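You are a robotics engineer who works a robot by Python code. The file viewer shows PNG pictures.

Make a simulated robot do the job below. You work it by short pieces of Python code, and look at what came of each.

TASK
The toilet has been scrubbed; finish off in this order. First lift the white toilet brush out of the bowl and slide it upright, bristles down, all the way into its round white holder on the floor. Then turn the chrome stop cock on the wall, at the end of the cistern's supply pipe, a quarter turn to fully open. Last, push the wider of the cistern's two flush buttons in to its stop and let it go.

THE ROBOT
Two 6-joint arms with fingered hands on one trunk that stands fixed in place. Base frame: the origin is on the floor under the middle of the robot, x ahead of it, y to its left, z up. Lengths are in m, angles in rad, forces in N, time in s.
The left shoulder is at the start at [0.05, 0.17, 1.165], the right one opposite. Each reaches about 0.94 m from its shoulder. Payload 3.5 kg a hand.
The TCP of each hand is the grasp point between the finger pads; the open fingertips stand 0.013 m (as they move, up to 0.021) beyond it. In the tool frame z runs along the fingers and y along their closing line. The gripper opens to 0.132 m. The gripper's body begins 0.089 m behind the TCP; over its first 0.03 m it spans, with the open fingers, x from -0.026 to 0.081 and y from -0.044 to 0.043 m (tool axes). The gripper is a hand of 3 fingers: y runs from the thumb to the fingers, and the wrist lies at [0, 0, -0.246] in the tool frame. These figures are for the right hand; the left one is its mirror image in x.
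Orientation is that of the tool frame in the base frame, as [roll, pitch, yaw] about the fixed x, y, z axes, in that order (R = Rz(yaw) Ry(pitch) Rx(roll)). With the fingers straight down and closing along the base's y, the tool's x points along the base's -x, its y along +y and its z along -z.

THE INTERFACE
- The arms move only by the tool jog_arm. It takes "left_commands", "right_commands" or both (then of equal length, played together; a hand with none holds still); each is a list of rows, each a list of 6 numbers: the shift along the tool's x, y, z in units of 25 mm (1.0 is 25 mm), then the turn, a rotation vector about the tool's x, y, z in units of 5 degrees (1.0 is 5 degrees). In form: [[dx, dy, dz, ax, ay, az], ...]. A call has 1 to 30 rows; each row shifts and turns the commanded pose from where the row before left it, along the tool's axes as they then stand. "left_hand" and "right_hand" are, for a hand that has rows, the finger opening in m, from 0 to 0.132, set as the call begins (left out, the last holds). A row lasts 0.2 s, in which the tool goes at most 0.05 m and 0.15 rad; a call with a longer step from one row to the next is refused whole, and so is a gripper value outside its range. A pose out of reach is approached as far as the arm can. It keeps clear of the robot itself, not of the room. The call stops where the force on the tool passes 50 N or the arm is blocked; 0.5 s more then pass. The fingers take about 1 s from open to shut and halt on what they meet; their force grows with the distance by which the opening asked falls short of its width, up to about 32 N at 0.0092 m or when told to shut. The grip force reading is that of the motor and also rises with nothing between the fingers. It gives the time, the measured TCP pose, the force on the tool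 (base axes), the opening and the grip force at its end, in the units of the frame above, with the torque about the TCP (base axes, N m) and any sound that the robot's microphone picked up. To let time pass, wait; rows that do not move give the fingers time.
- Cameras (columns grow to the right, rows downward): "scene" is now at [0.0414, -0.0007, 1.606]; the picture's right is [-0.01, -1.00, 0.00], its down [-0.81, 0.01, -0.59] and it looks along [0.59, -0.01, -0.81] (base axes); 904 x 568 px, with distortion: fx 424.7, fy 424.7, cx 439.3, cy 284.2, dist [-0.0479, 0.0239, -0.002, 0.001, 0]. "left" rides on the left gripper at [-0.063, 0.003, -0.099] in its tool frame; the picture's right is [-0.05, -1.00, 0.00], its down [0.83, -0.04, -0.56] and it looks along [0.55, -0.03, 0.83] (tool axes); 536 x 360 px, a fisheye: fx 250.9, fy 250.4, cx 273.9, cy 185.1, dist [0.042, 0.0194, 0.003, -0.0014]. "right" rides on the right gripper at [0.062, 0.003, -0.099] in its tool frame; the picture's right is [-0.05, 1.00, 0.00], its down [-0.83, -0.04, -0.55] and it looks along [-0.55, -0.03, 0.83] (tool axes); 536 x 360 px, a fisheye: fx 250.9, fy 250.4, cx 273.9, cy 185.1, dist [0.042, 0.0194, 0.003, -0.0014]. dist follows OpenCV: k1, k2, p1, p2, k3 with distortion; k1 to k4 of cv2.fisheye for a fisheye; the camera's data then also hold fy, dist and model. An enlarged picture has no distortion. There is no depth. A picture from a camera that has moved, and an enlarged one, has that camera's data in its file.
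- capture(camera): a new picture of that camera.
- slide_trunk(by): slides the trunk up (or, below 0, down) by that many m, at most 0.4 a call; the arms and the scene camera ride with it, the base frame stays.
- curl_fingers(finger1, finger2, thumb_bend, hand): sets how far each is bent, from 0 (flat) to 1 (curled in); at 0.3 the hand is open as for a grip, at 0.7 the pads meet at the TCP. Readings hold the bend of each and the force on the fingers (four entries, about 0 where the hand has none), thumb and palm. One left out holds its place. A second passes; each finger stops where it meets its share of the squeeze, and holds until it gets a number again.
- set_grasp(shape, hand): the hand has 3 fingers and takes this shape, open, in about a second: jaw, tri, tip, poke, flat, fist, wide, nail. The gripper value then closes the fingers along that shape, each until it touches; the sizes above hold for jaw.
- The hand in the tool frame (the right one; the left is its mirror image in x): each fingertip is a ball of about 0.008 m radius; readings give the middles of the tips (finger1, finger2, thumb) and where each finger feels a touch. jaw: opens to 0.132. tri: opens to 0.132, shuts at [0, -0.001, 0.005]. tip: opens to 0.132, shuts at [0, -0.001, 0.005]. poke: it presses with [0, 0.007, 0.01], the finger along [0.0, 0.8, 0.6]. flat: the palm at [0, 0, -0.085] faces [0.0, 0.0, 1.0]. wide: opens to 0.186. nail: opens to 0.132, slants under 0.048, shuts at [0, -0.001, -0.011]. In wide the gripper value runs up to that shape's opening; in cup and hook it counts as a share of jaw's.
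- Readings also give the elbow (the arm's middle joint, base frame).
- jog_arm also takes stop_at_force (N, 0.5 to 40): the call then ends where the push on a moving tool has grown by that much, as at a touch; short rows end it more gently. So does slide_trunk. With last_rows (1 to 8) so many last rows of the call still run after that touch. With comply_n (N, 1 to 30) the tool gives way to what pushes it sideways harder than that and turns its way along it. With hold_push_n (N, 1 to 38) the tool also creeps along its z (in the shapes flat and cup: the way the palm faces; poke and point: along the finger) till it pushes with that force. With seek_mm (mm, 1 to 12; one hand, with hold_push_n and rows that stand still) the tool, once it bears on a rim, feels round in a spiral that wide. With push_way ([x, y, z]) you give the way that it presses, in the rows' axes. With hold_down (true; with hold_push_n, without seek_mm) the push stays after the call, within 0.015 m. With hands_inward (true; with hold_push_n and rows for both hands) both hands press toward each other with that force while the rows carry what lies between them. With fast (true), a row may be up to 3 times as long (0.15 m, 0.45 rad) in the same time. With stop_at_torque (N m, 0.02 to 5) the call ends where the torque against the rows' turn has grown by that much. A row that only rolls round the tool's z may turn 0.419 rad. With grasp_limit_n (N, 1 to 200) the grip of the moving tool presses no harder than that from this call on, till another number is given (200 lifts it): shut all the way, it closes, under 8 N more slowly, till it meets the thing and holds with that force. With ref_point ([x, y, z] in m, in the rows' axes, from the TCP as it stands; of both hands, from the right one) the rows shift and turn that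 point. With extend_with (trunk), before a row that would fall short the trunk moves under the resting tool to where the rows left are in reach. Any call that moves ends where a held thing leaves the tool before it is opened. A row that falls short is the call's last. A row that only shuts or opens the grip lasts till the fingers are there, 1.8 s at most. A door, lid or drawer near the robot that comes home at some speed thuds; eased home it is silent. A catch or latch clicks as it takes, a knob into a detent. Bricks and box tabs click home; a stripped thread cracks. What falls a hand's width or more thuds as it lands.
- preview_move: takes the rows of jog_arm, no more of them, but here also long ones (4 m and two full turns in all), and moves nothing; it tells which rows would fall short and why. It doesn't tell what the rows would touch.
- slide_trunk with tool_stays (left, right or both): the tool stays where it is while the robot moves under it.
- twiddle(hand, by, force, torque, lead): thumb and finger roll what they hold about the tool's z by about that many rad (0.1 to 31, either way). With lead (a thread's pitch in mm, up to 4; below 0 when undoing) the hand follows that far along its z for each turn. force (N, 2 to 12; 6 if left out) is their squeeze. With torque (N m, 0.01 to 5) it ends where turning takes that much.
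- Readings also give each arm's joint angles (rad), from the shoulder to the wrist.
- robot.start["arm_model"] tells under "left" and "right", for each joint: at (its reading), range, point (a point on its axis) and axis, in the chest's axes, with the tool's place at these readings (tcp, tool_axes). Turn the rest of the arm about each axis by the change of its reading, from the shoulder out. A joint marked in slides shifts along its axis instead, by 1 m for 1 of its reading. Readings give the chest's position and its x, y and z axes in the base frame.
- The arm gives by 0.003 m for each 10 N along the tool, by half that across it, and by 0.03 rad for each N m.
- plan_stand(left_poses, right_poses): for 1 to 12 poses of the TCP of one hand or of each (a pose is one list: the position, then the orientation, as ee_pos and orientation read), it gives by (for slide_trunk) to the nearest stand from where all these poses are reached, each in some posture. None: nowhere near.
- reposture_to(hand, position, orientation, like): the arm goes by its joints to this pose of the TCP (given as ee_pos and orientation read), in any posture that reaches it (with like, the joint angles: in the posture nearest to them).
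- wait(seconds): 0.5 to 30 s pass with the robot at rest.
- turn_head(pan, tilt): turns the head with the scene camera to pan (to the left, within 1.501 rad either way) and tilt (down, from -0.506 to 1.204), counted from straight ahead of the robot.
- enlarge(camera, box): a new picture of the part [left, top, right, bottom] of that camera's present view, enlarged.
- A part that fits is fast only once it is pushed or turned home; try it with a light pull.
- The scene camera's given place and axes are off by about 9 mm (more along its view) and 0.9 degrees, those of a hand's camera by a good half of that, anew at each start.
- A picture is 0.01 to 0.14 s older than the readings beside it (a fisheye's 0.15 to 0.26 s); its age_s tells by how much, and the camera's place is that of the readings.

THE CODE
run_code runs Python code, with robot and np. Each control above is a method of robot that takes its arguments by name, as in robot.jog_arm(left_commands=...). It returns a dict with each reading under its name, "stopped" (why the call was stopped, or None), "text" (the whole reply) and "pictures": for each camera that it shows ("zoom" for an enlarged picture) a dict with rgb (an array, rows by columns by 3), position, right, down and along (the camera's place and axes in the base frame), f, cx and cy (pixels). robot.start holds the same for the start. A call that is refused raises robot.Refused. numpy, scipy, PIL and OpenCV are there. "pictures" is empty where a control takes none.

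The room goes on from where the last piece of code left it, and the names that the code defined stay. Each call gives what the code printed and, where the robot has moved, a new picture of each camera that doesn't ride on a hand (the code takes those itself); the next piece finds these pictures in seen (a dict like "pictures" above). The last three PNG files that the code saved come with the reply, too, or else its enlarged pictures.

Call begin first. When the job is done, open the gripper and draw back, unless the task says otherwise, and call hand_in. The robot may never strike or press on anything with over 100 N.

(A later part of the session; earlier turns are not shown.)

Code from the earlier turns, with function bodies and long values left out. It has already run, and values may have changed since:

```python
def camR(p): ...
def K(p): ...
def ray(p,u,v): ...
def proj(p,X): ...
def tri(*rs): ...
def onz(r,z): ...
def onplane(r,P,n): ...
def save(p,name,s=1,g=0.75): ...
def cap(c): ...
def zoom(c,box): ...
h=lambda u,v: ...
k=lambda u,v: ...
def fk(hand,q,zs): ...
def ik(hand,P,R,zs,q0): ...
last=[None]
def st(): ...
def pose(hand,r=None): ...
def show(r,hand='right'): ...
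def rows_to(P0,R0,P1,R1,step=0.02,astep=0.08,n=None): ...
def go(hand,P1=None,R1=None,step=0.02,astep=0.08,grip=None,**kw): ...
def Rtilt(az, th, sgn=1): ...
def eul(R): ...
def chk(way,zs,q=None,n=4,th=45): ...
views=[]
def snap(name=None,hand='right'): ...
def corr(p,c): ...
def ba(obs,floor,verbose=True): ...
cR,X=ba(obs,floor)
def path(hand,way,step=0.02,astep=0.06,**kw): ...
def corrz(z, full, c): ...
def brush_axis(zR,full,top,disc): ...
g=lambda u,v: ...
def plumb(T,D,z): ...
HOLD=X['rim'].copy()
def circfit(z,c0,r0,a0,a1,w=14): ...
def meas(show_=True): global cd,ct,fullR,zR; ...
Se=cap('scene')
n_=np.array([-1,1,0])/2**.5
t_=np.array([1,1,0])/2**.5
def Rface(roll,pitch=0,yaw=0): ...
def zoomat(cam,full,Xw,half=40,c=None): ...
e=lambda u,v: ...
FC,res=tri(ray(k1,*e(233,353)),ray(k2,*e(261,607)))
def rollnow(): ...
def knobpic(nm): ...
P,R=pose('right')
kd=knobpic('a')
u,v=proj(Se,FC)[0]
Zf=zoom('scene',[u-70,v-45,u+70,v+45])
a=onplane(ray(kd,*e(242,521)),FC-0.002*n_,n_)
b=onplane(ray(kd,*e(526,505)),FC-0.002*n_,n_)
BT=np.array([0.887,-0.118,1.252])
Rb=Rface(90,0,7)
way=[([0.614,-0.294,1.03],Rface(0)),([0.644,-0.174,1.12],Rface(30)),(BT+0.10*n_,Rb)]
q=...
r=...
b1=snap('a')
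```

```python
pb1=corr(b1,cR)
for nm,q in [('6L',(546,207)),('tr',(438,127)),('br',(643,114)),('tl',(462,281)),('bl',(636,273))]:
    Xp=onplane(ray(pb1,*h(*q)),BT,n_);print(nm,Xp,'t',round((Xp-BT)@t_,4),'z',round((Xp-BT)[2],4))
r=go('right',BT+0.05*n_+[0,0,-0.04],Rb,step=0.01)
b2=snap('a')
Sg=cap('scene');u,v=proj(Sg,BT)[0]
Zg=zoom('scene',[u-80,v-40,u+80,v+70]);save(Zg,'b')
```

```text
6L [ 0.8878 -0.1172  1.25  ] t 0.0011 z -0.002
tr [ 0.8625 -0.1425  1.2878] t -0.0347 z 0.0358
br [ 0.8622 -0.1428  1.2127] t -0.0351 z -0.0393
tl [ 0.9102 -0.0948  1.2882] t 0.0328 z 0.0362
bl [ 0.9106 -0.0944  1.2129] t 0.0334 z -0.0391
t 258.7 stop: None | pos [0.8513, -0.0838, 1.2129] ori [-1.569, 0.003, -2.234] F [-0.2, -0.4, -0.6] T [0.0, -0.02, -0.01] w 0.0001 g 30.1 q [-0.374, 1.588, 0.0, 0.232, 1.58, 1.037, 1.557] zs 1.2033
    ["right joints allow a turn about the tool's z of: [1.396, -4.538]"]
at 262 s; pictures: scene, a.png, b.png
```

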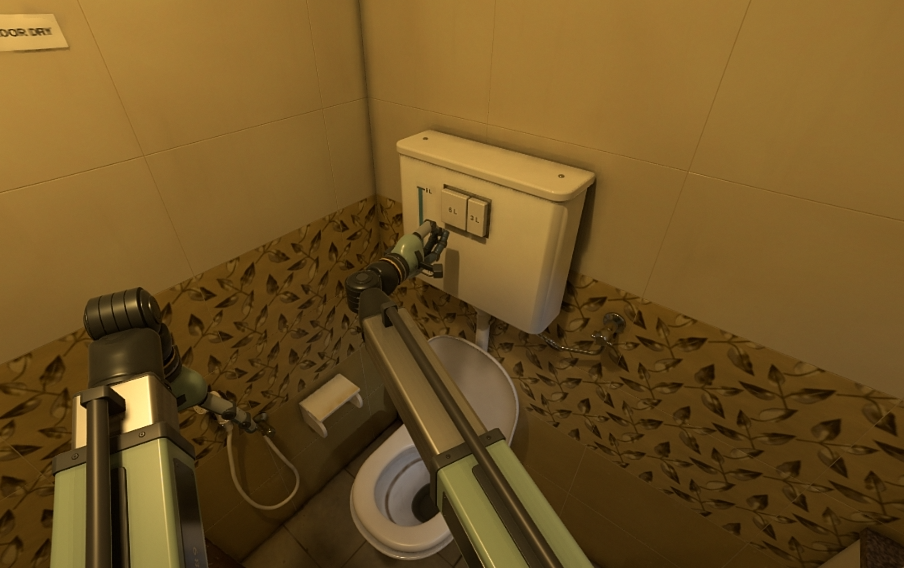

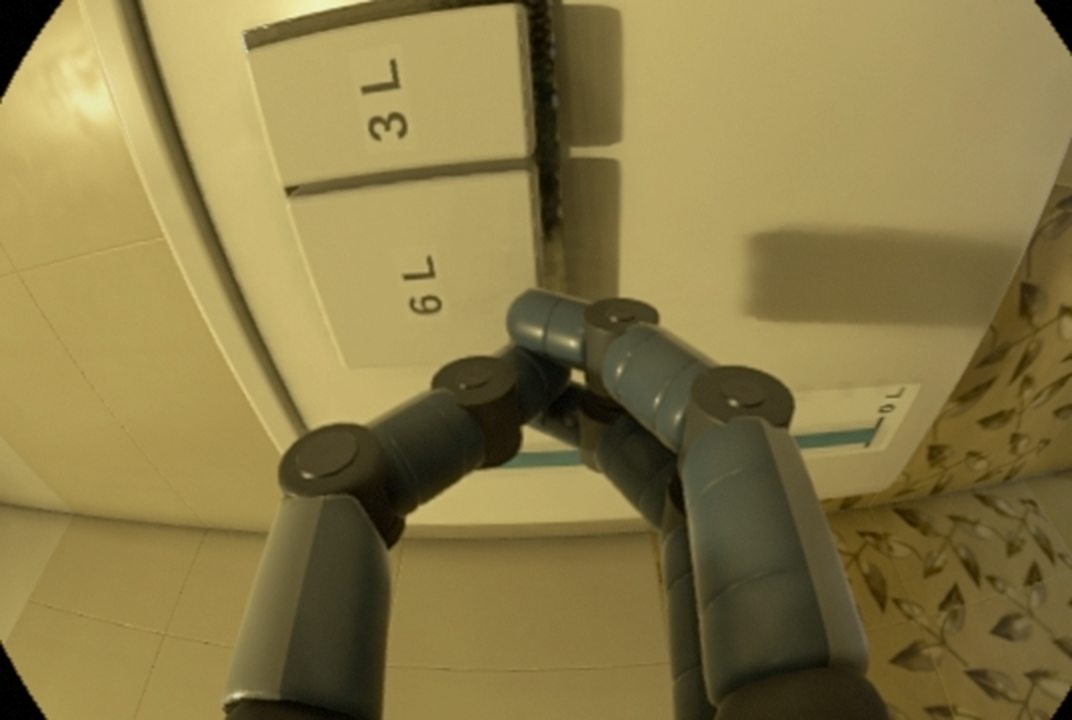

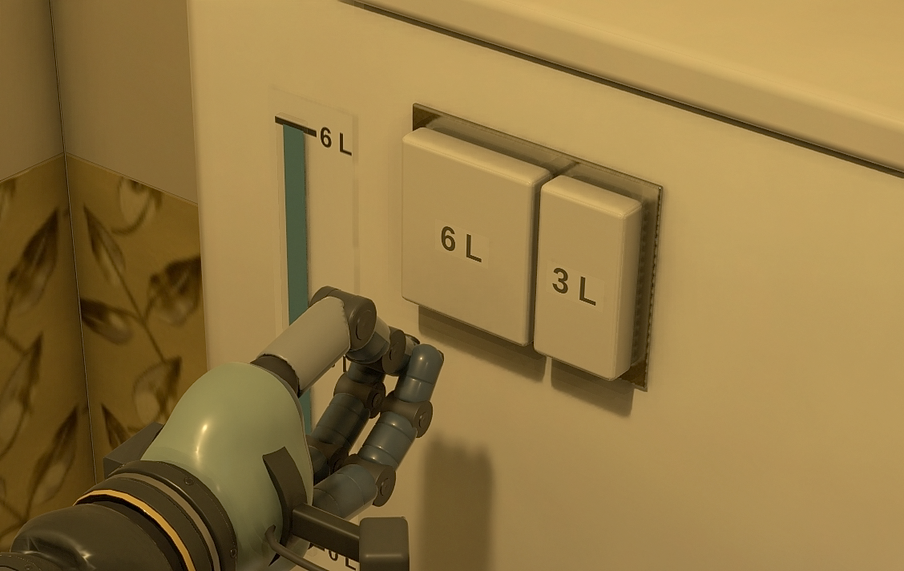

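```python
pb2=corr(b2,cR)
B6,res=tri(ray(pb1,*h(546,207)),ray(pb2,*h(422,286)));print(B6,res,tri(ray(pb1,*h(536,55)),ray(pb2,*h(385,100))))
BC=B6+0.002*t_
r=go('right',BC+0.03*n_,Rb,step=0.008)
P,R=pose('right');print('offset t,z',(P-BC)@t_,(P-BC)[2])
r=go('right',BC+0.006*n_,Rb,step=0.002,stop_at_force=2.5)
log=[]
def rec(r):
    P,R=pose('right',r);d=-(P-BC)@n_;F=np.array(r['right_wrist_force'])@n_;log.append((d,F));print('depth %.4f F %.1f t %.4f z %.4f'%(d,F,(P-BC)@t_,(P-BC)[2]),r['stopped'],[l for l in r['text'].split('\n') if 'sound' in l or 'hear' in l]);return d,F
rec(r)
step=[float(x) for x in np.r_[Rb.T@(-n_)*0.0015/0.025,0,0,0]]
for i in range(10):
    r=robot.jog_arm(right_commands=[step]*2,stop_at_force=14);last[0]=r
    d,F=rec(r)
    if F>24 or r['stopped']:break
Zg=zoom('scene',[u-80,v-40,u+80,v+70]);save(Zg,'b');save(cap('right'),'a',2)
```

```text
[ 0.8756 -0.1127  1.2502] [0.0006, 0.0006] (array([ 0.8372, -0.1519,  1.2502]), [0.0003, 0.0003])
t 265.7 stop: None | pos [0.8552, -0.0895, 1.25] ori [-1.575, -0.007, -2.234] F [0.9, -1.4, 0.2] T [0.0, 0.02, 0.02] w 0.0001 g 30.2 q [-0.363, 1.646, 0.0, 0.236, 1.62, 1.026, 1.475] zs 1.2033
    ["right joints allow a turn about the tool's z of: [1.396, -4.363]"]
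offset t,z 8.220143740496777e-06 -0.00015820387530629532
t 269.0 stop: stopped in row 12 (right hand): the force on the tool changed by as much as was asked; the commanded pose now lies on the row's line, as far along as the tool got | pos [0.8675, -0.104, 1.2504] ori [-1.565, -0.001, -2.234] F [-1.0, 0.4, 0.1] T [0.02, -0.03, -0.02] w 0.0001 g 30.0 q [-0.337, 1.641, 0.0, 0.243, 1.609, 1.002, 1.489] zs 1.2033
    ["right joints allow a turn about the tool's z of: [1.396, -4.363]", "stopped in row 12 (right hand): the force on the tool changed by as much as was asked; the commanded pose now lies on the row's line, as far along as the tool got"]
depth -0.0119 F 1.0 t -0.0015 z 0.0002 stopped in row 12 (right hand): the force on the tool changed by as much as was asked; the commanded pose now lies on the row's line, as far along as the tool got []
depth -0.0106 F 3.0 t 0.0001 z 0.0014 None []
depth -0.0084 F 5.8 t 0.0012 z 0.0008 None []
depth -0.0079 F 5.5 t 0.0009 z -0.0004 None []
depth -0.0049 F 8.2 t -0.0005 z 0.0005 None ['heard: click']
depth -0.0016 F 9.5 t 0.0001 z 0.0003 None []
depth -0.0007 F 12.1 t -0.0005 z 0.0007 None []
depth -0.0001 F 14.9 t -0.0003 z 0.0003 None []
depth 0.0012 F 16.9 t 0.0004 z -0.0013 None []
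depth 0.0015 F 21.0 t 0.0004 z -0.0010 None []
depth 0.0013 F 28.3 t 0.0002 z 0.0010 None []
at 281 s; pictures: scene, b.png, a.png
```

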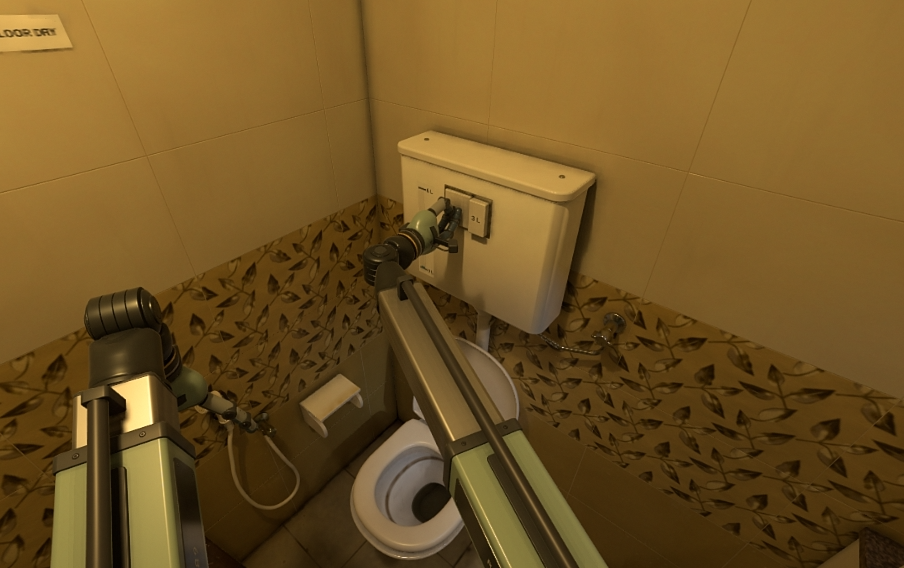

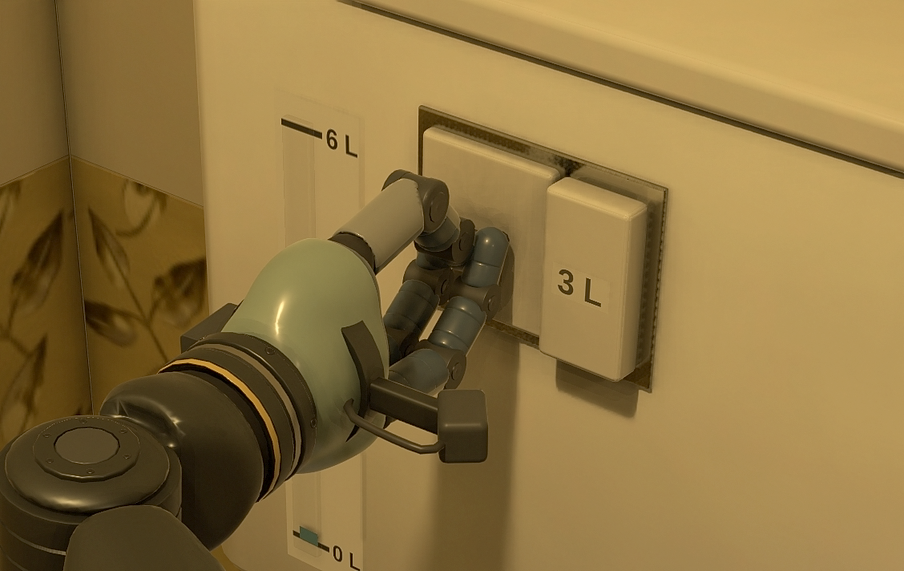

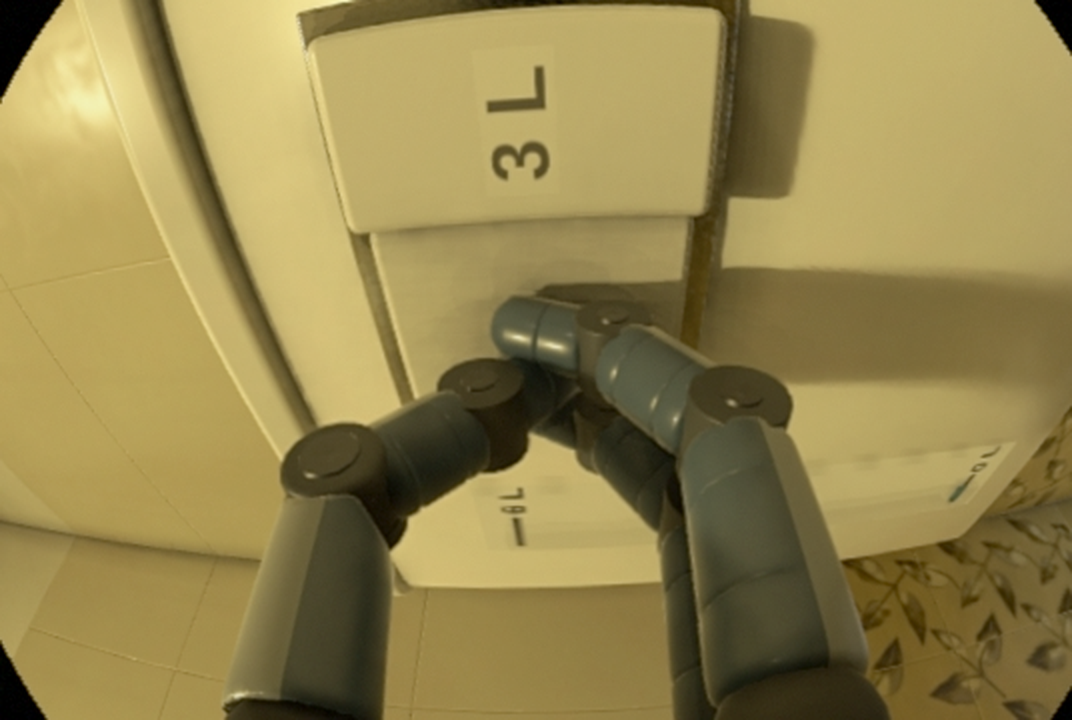

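```python
P,R=pose('right')
r=go('right',P+0.04*n_,R,step=0.005)
r=go('right',P+0.14*n_+[-0.03,-0.03,-0.02],R,step=0.015)
Zg=zoom('scene',[u-80,v-40,u+80,v+70]);save(Zg,'a')
r=go('right',[0.66,-0.14,1.12],Rface(30,15,7),step=0.02,grip=0.132)
r=robot.wait(seconds=20);show(r)
Zg=zoom('scene',[u-80,v-40,u+80,v+70]);save(Zg,'b')
```

```text
t 283.0 stop: None | pos [0.8615, -0.0963, 1.2506] ori [-1.566, -0.002, -2.236] F [-0.3, -0.8, 0.0] T [0.02, 0.01, 0.02] w 0.0001 g 29.9 q [-0.349, 1.641, 0.0, 0.237, 1.609, 1.012, 1.489] zs 1.2031
    ["right joints allow a turn about the tool's z of: [1.396, -4.363]"]
t 285.6 stop: None | pos [0.7484, -0.0443, 1.2306] ori [-1.566, -0.002, -2.236] F [0.3, 0.1, -1.0] T [-0.06, -0.01, -0.02] w 0.0001 g 30.2 q [-0.501, 1.618, 0.0, 0.155, 1.585, 1.164, 1.52] zs 1.2031
    ["right joints allow a turn about the tool's z of: [1.396, -4.538]"]
t 290.3 stop: None | pos [0.6624, -0.1394, 1.1184] ori [-2.053, -0.988, -1.818] F [0.0, -0.7, -0.2] T [0.01, -0.03, -0.01] w 0.1313 g 0.0 q [-0.394, 1.525, 0.0, 0.04, 1.841, 1.059, 0.435] zs 1.2031
    ["right joints allow a turn about the tool's z of: [2.443, -3.316]"]
t 310.3 stop: None | pos [0.6625, -0.1392, 1.1186] ori [-2.053, -0.988, -1.82] F [0.1, -0.5, 1.0] T [0.0, -0.01, 0.02] w 0.1313 g 0.1 q [-0.394, 1.525, 0.0, 0.04, 1.841, 1.061, 0.436] zs 1.2031
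at 310 s; pictures: scene, a.png, b.png
```

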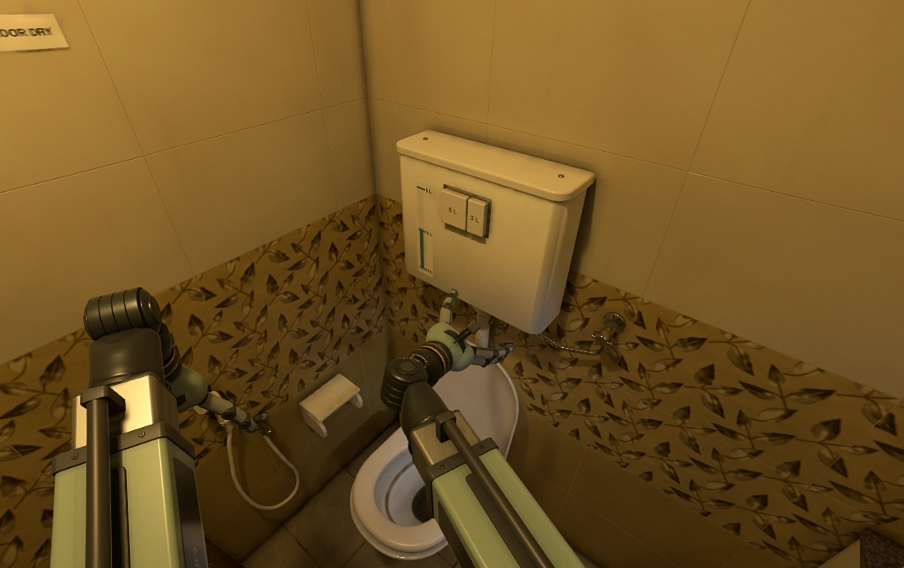

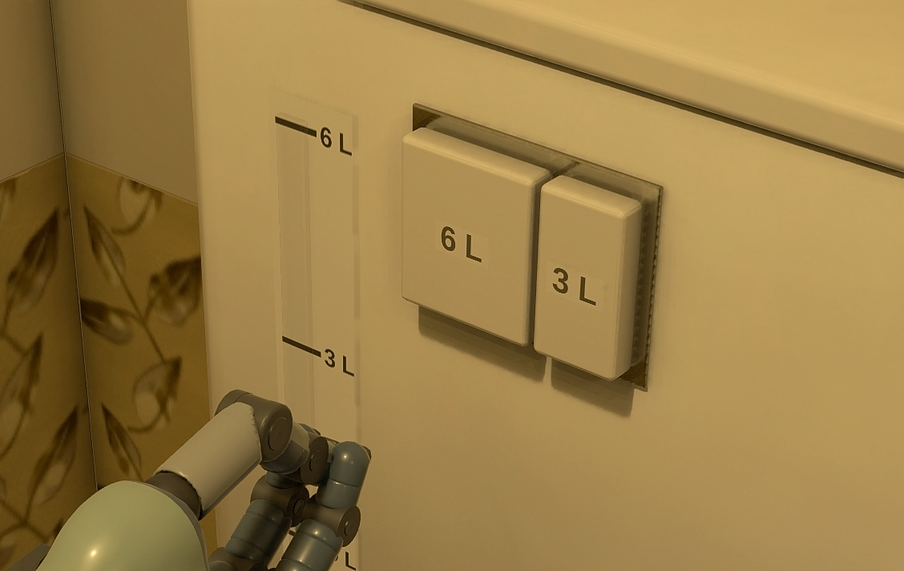

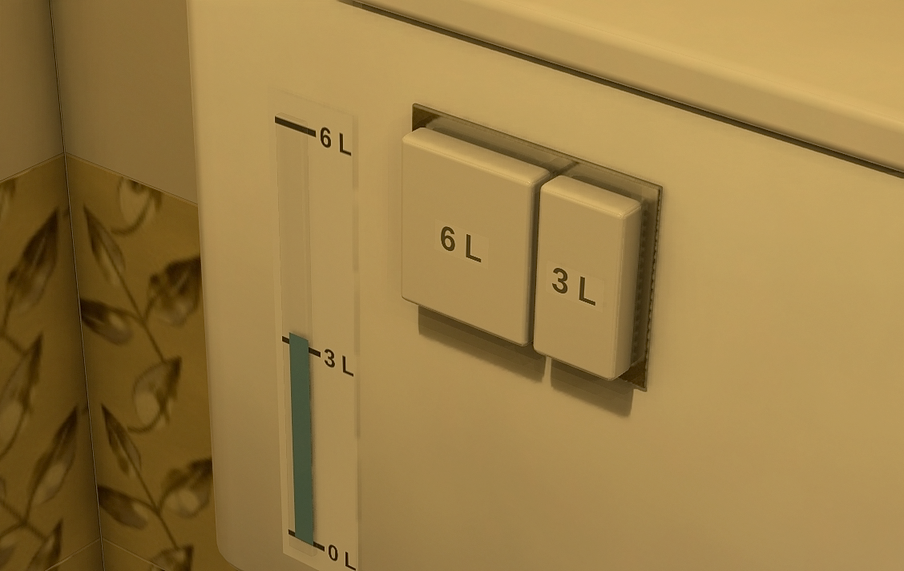

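```python
r=go('right',[0.60,-0.14,1.00],Rtilt(-30,35),step=0.02)
r=robot.wait(seconds=28);show(r)
Zg=zoom('scene',[420,160,650,370]) if False else zoom('scene',[390,165,680,365]);save(Zg,'a')
pl=cap('left');uu,vv=proj(pl,HOLD+[0,0,0.06])[0];print(uu,vv);save(pl,'b',2)
save(zoom('left',[max(0,uu-45),max(0,vv-45),min(536,uu+45),min(360,vv+45)]),'c',1.3)
```

```text
t 313.2 stop: None | pos [0.597, -0.1401, 1.0016] ori [-3.137, -0.612, -0.521] F [0.4, 0.0, -0.7] T [0.01, 0.01, 0.02] w 0.1313 g 0.1 q [-0.23, 1.569, 0.0, 0.016, 2.698, 1.133, -0.719] zs 1.2031
    ["right joints allow a turn about the tool's z of: [3.665, -2.269]"]
t 341.2 stop: None | pos [0.597, -0.1402, 1.0018] ori [-3.135, -0.611, -0.524] F [-0.2, 0.7, -0.3] T [0.01, 0.0, -0.01] w 0.1313 g 0.0 q [-0.23, 1.571, 0.0, 0.016, 2.7, 1.134, -0.719] zs 1.2031
399.562652205576 164.18435062348914
at 341 s; pictures: scene, a.png, b.png, c.png
```

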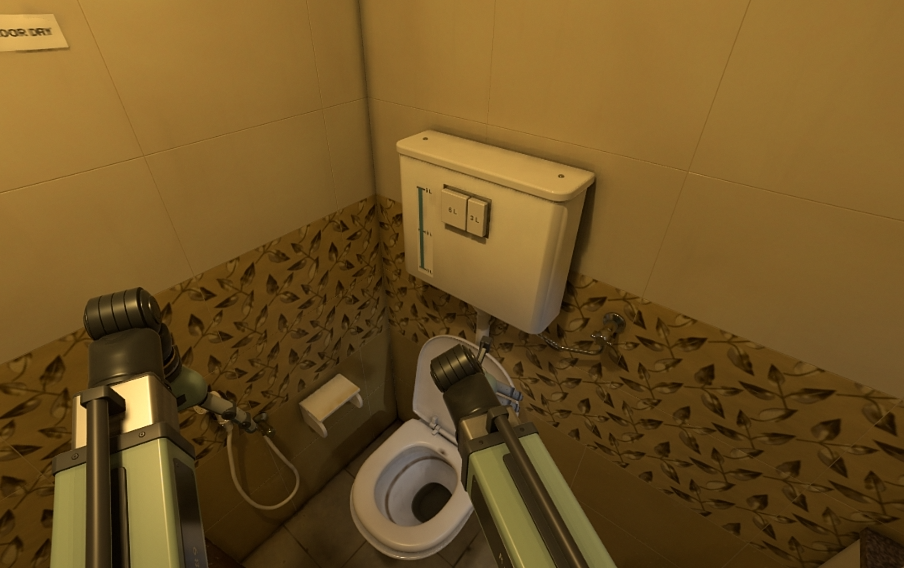

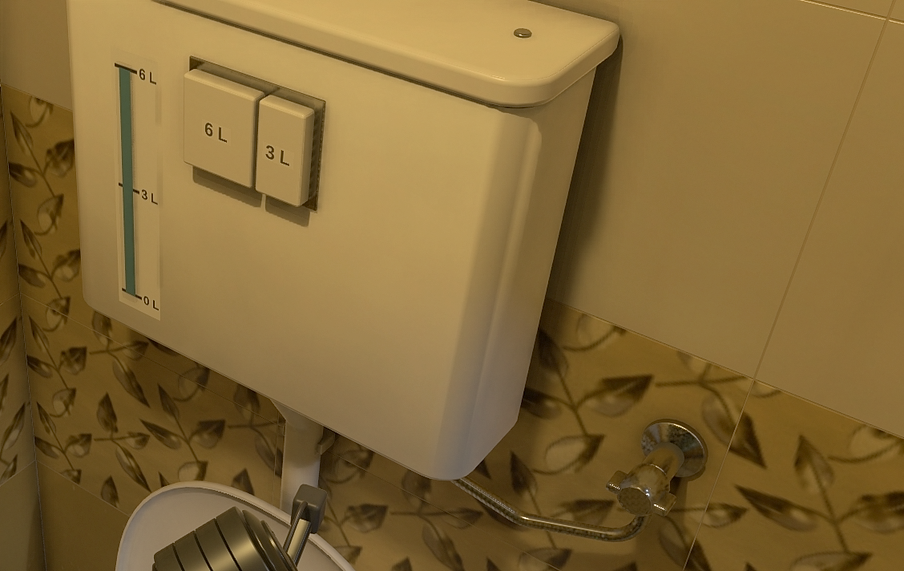

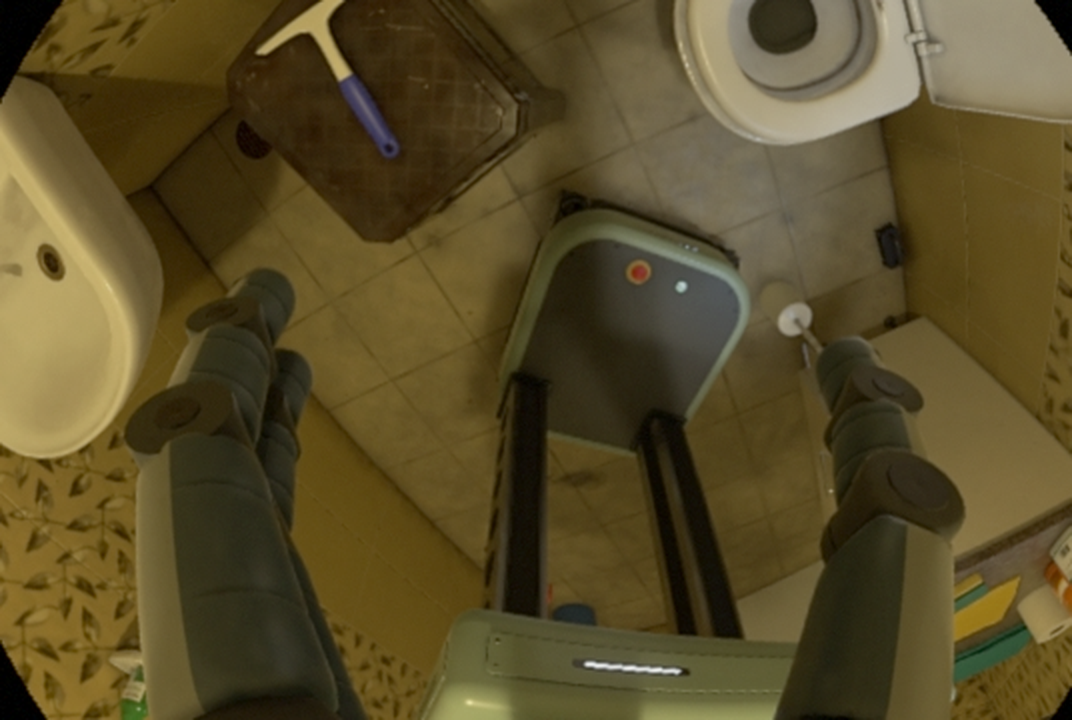

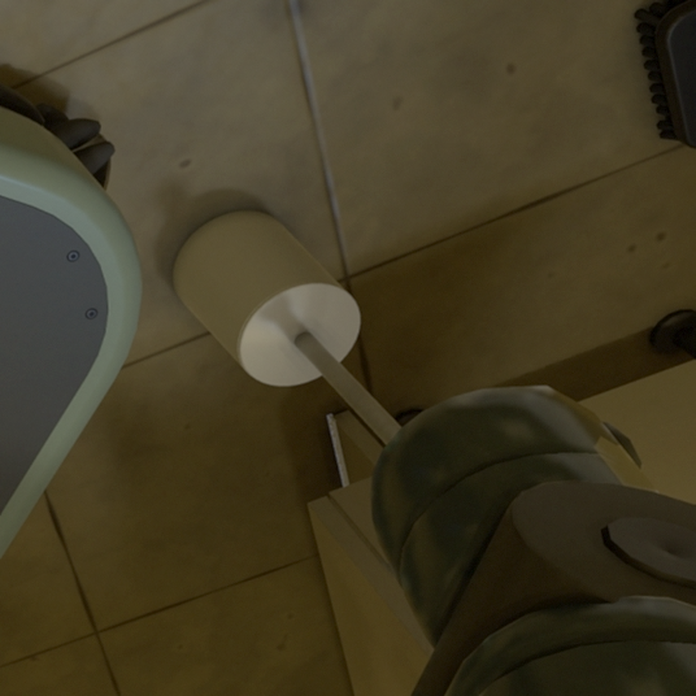

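Request:
hand_in()

```text
Handed in.
```

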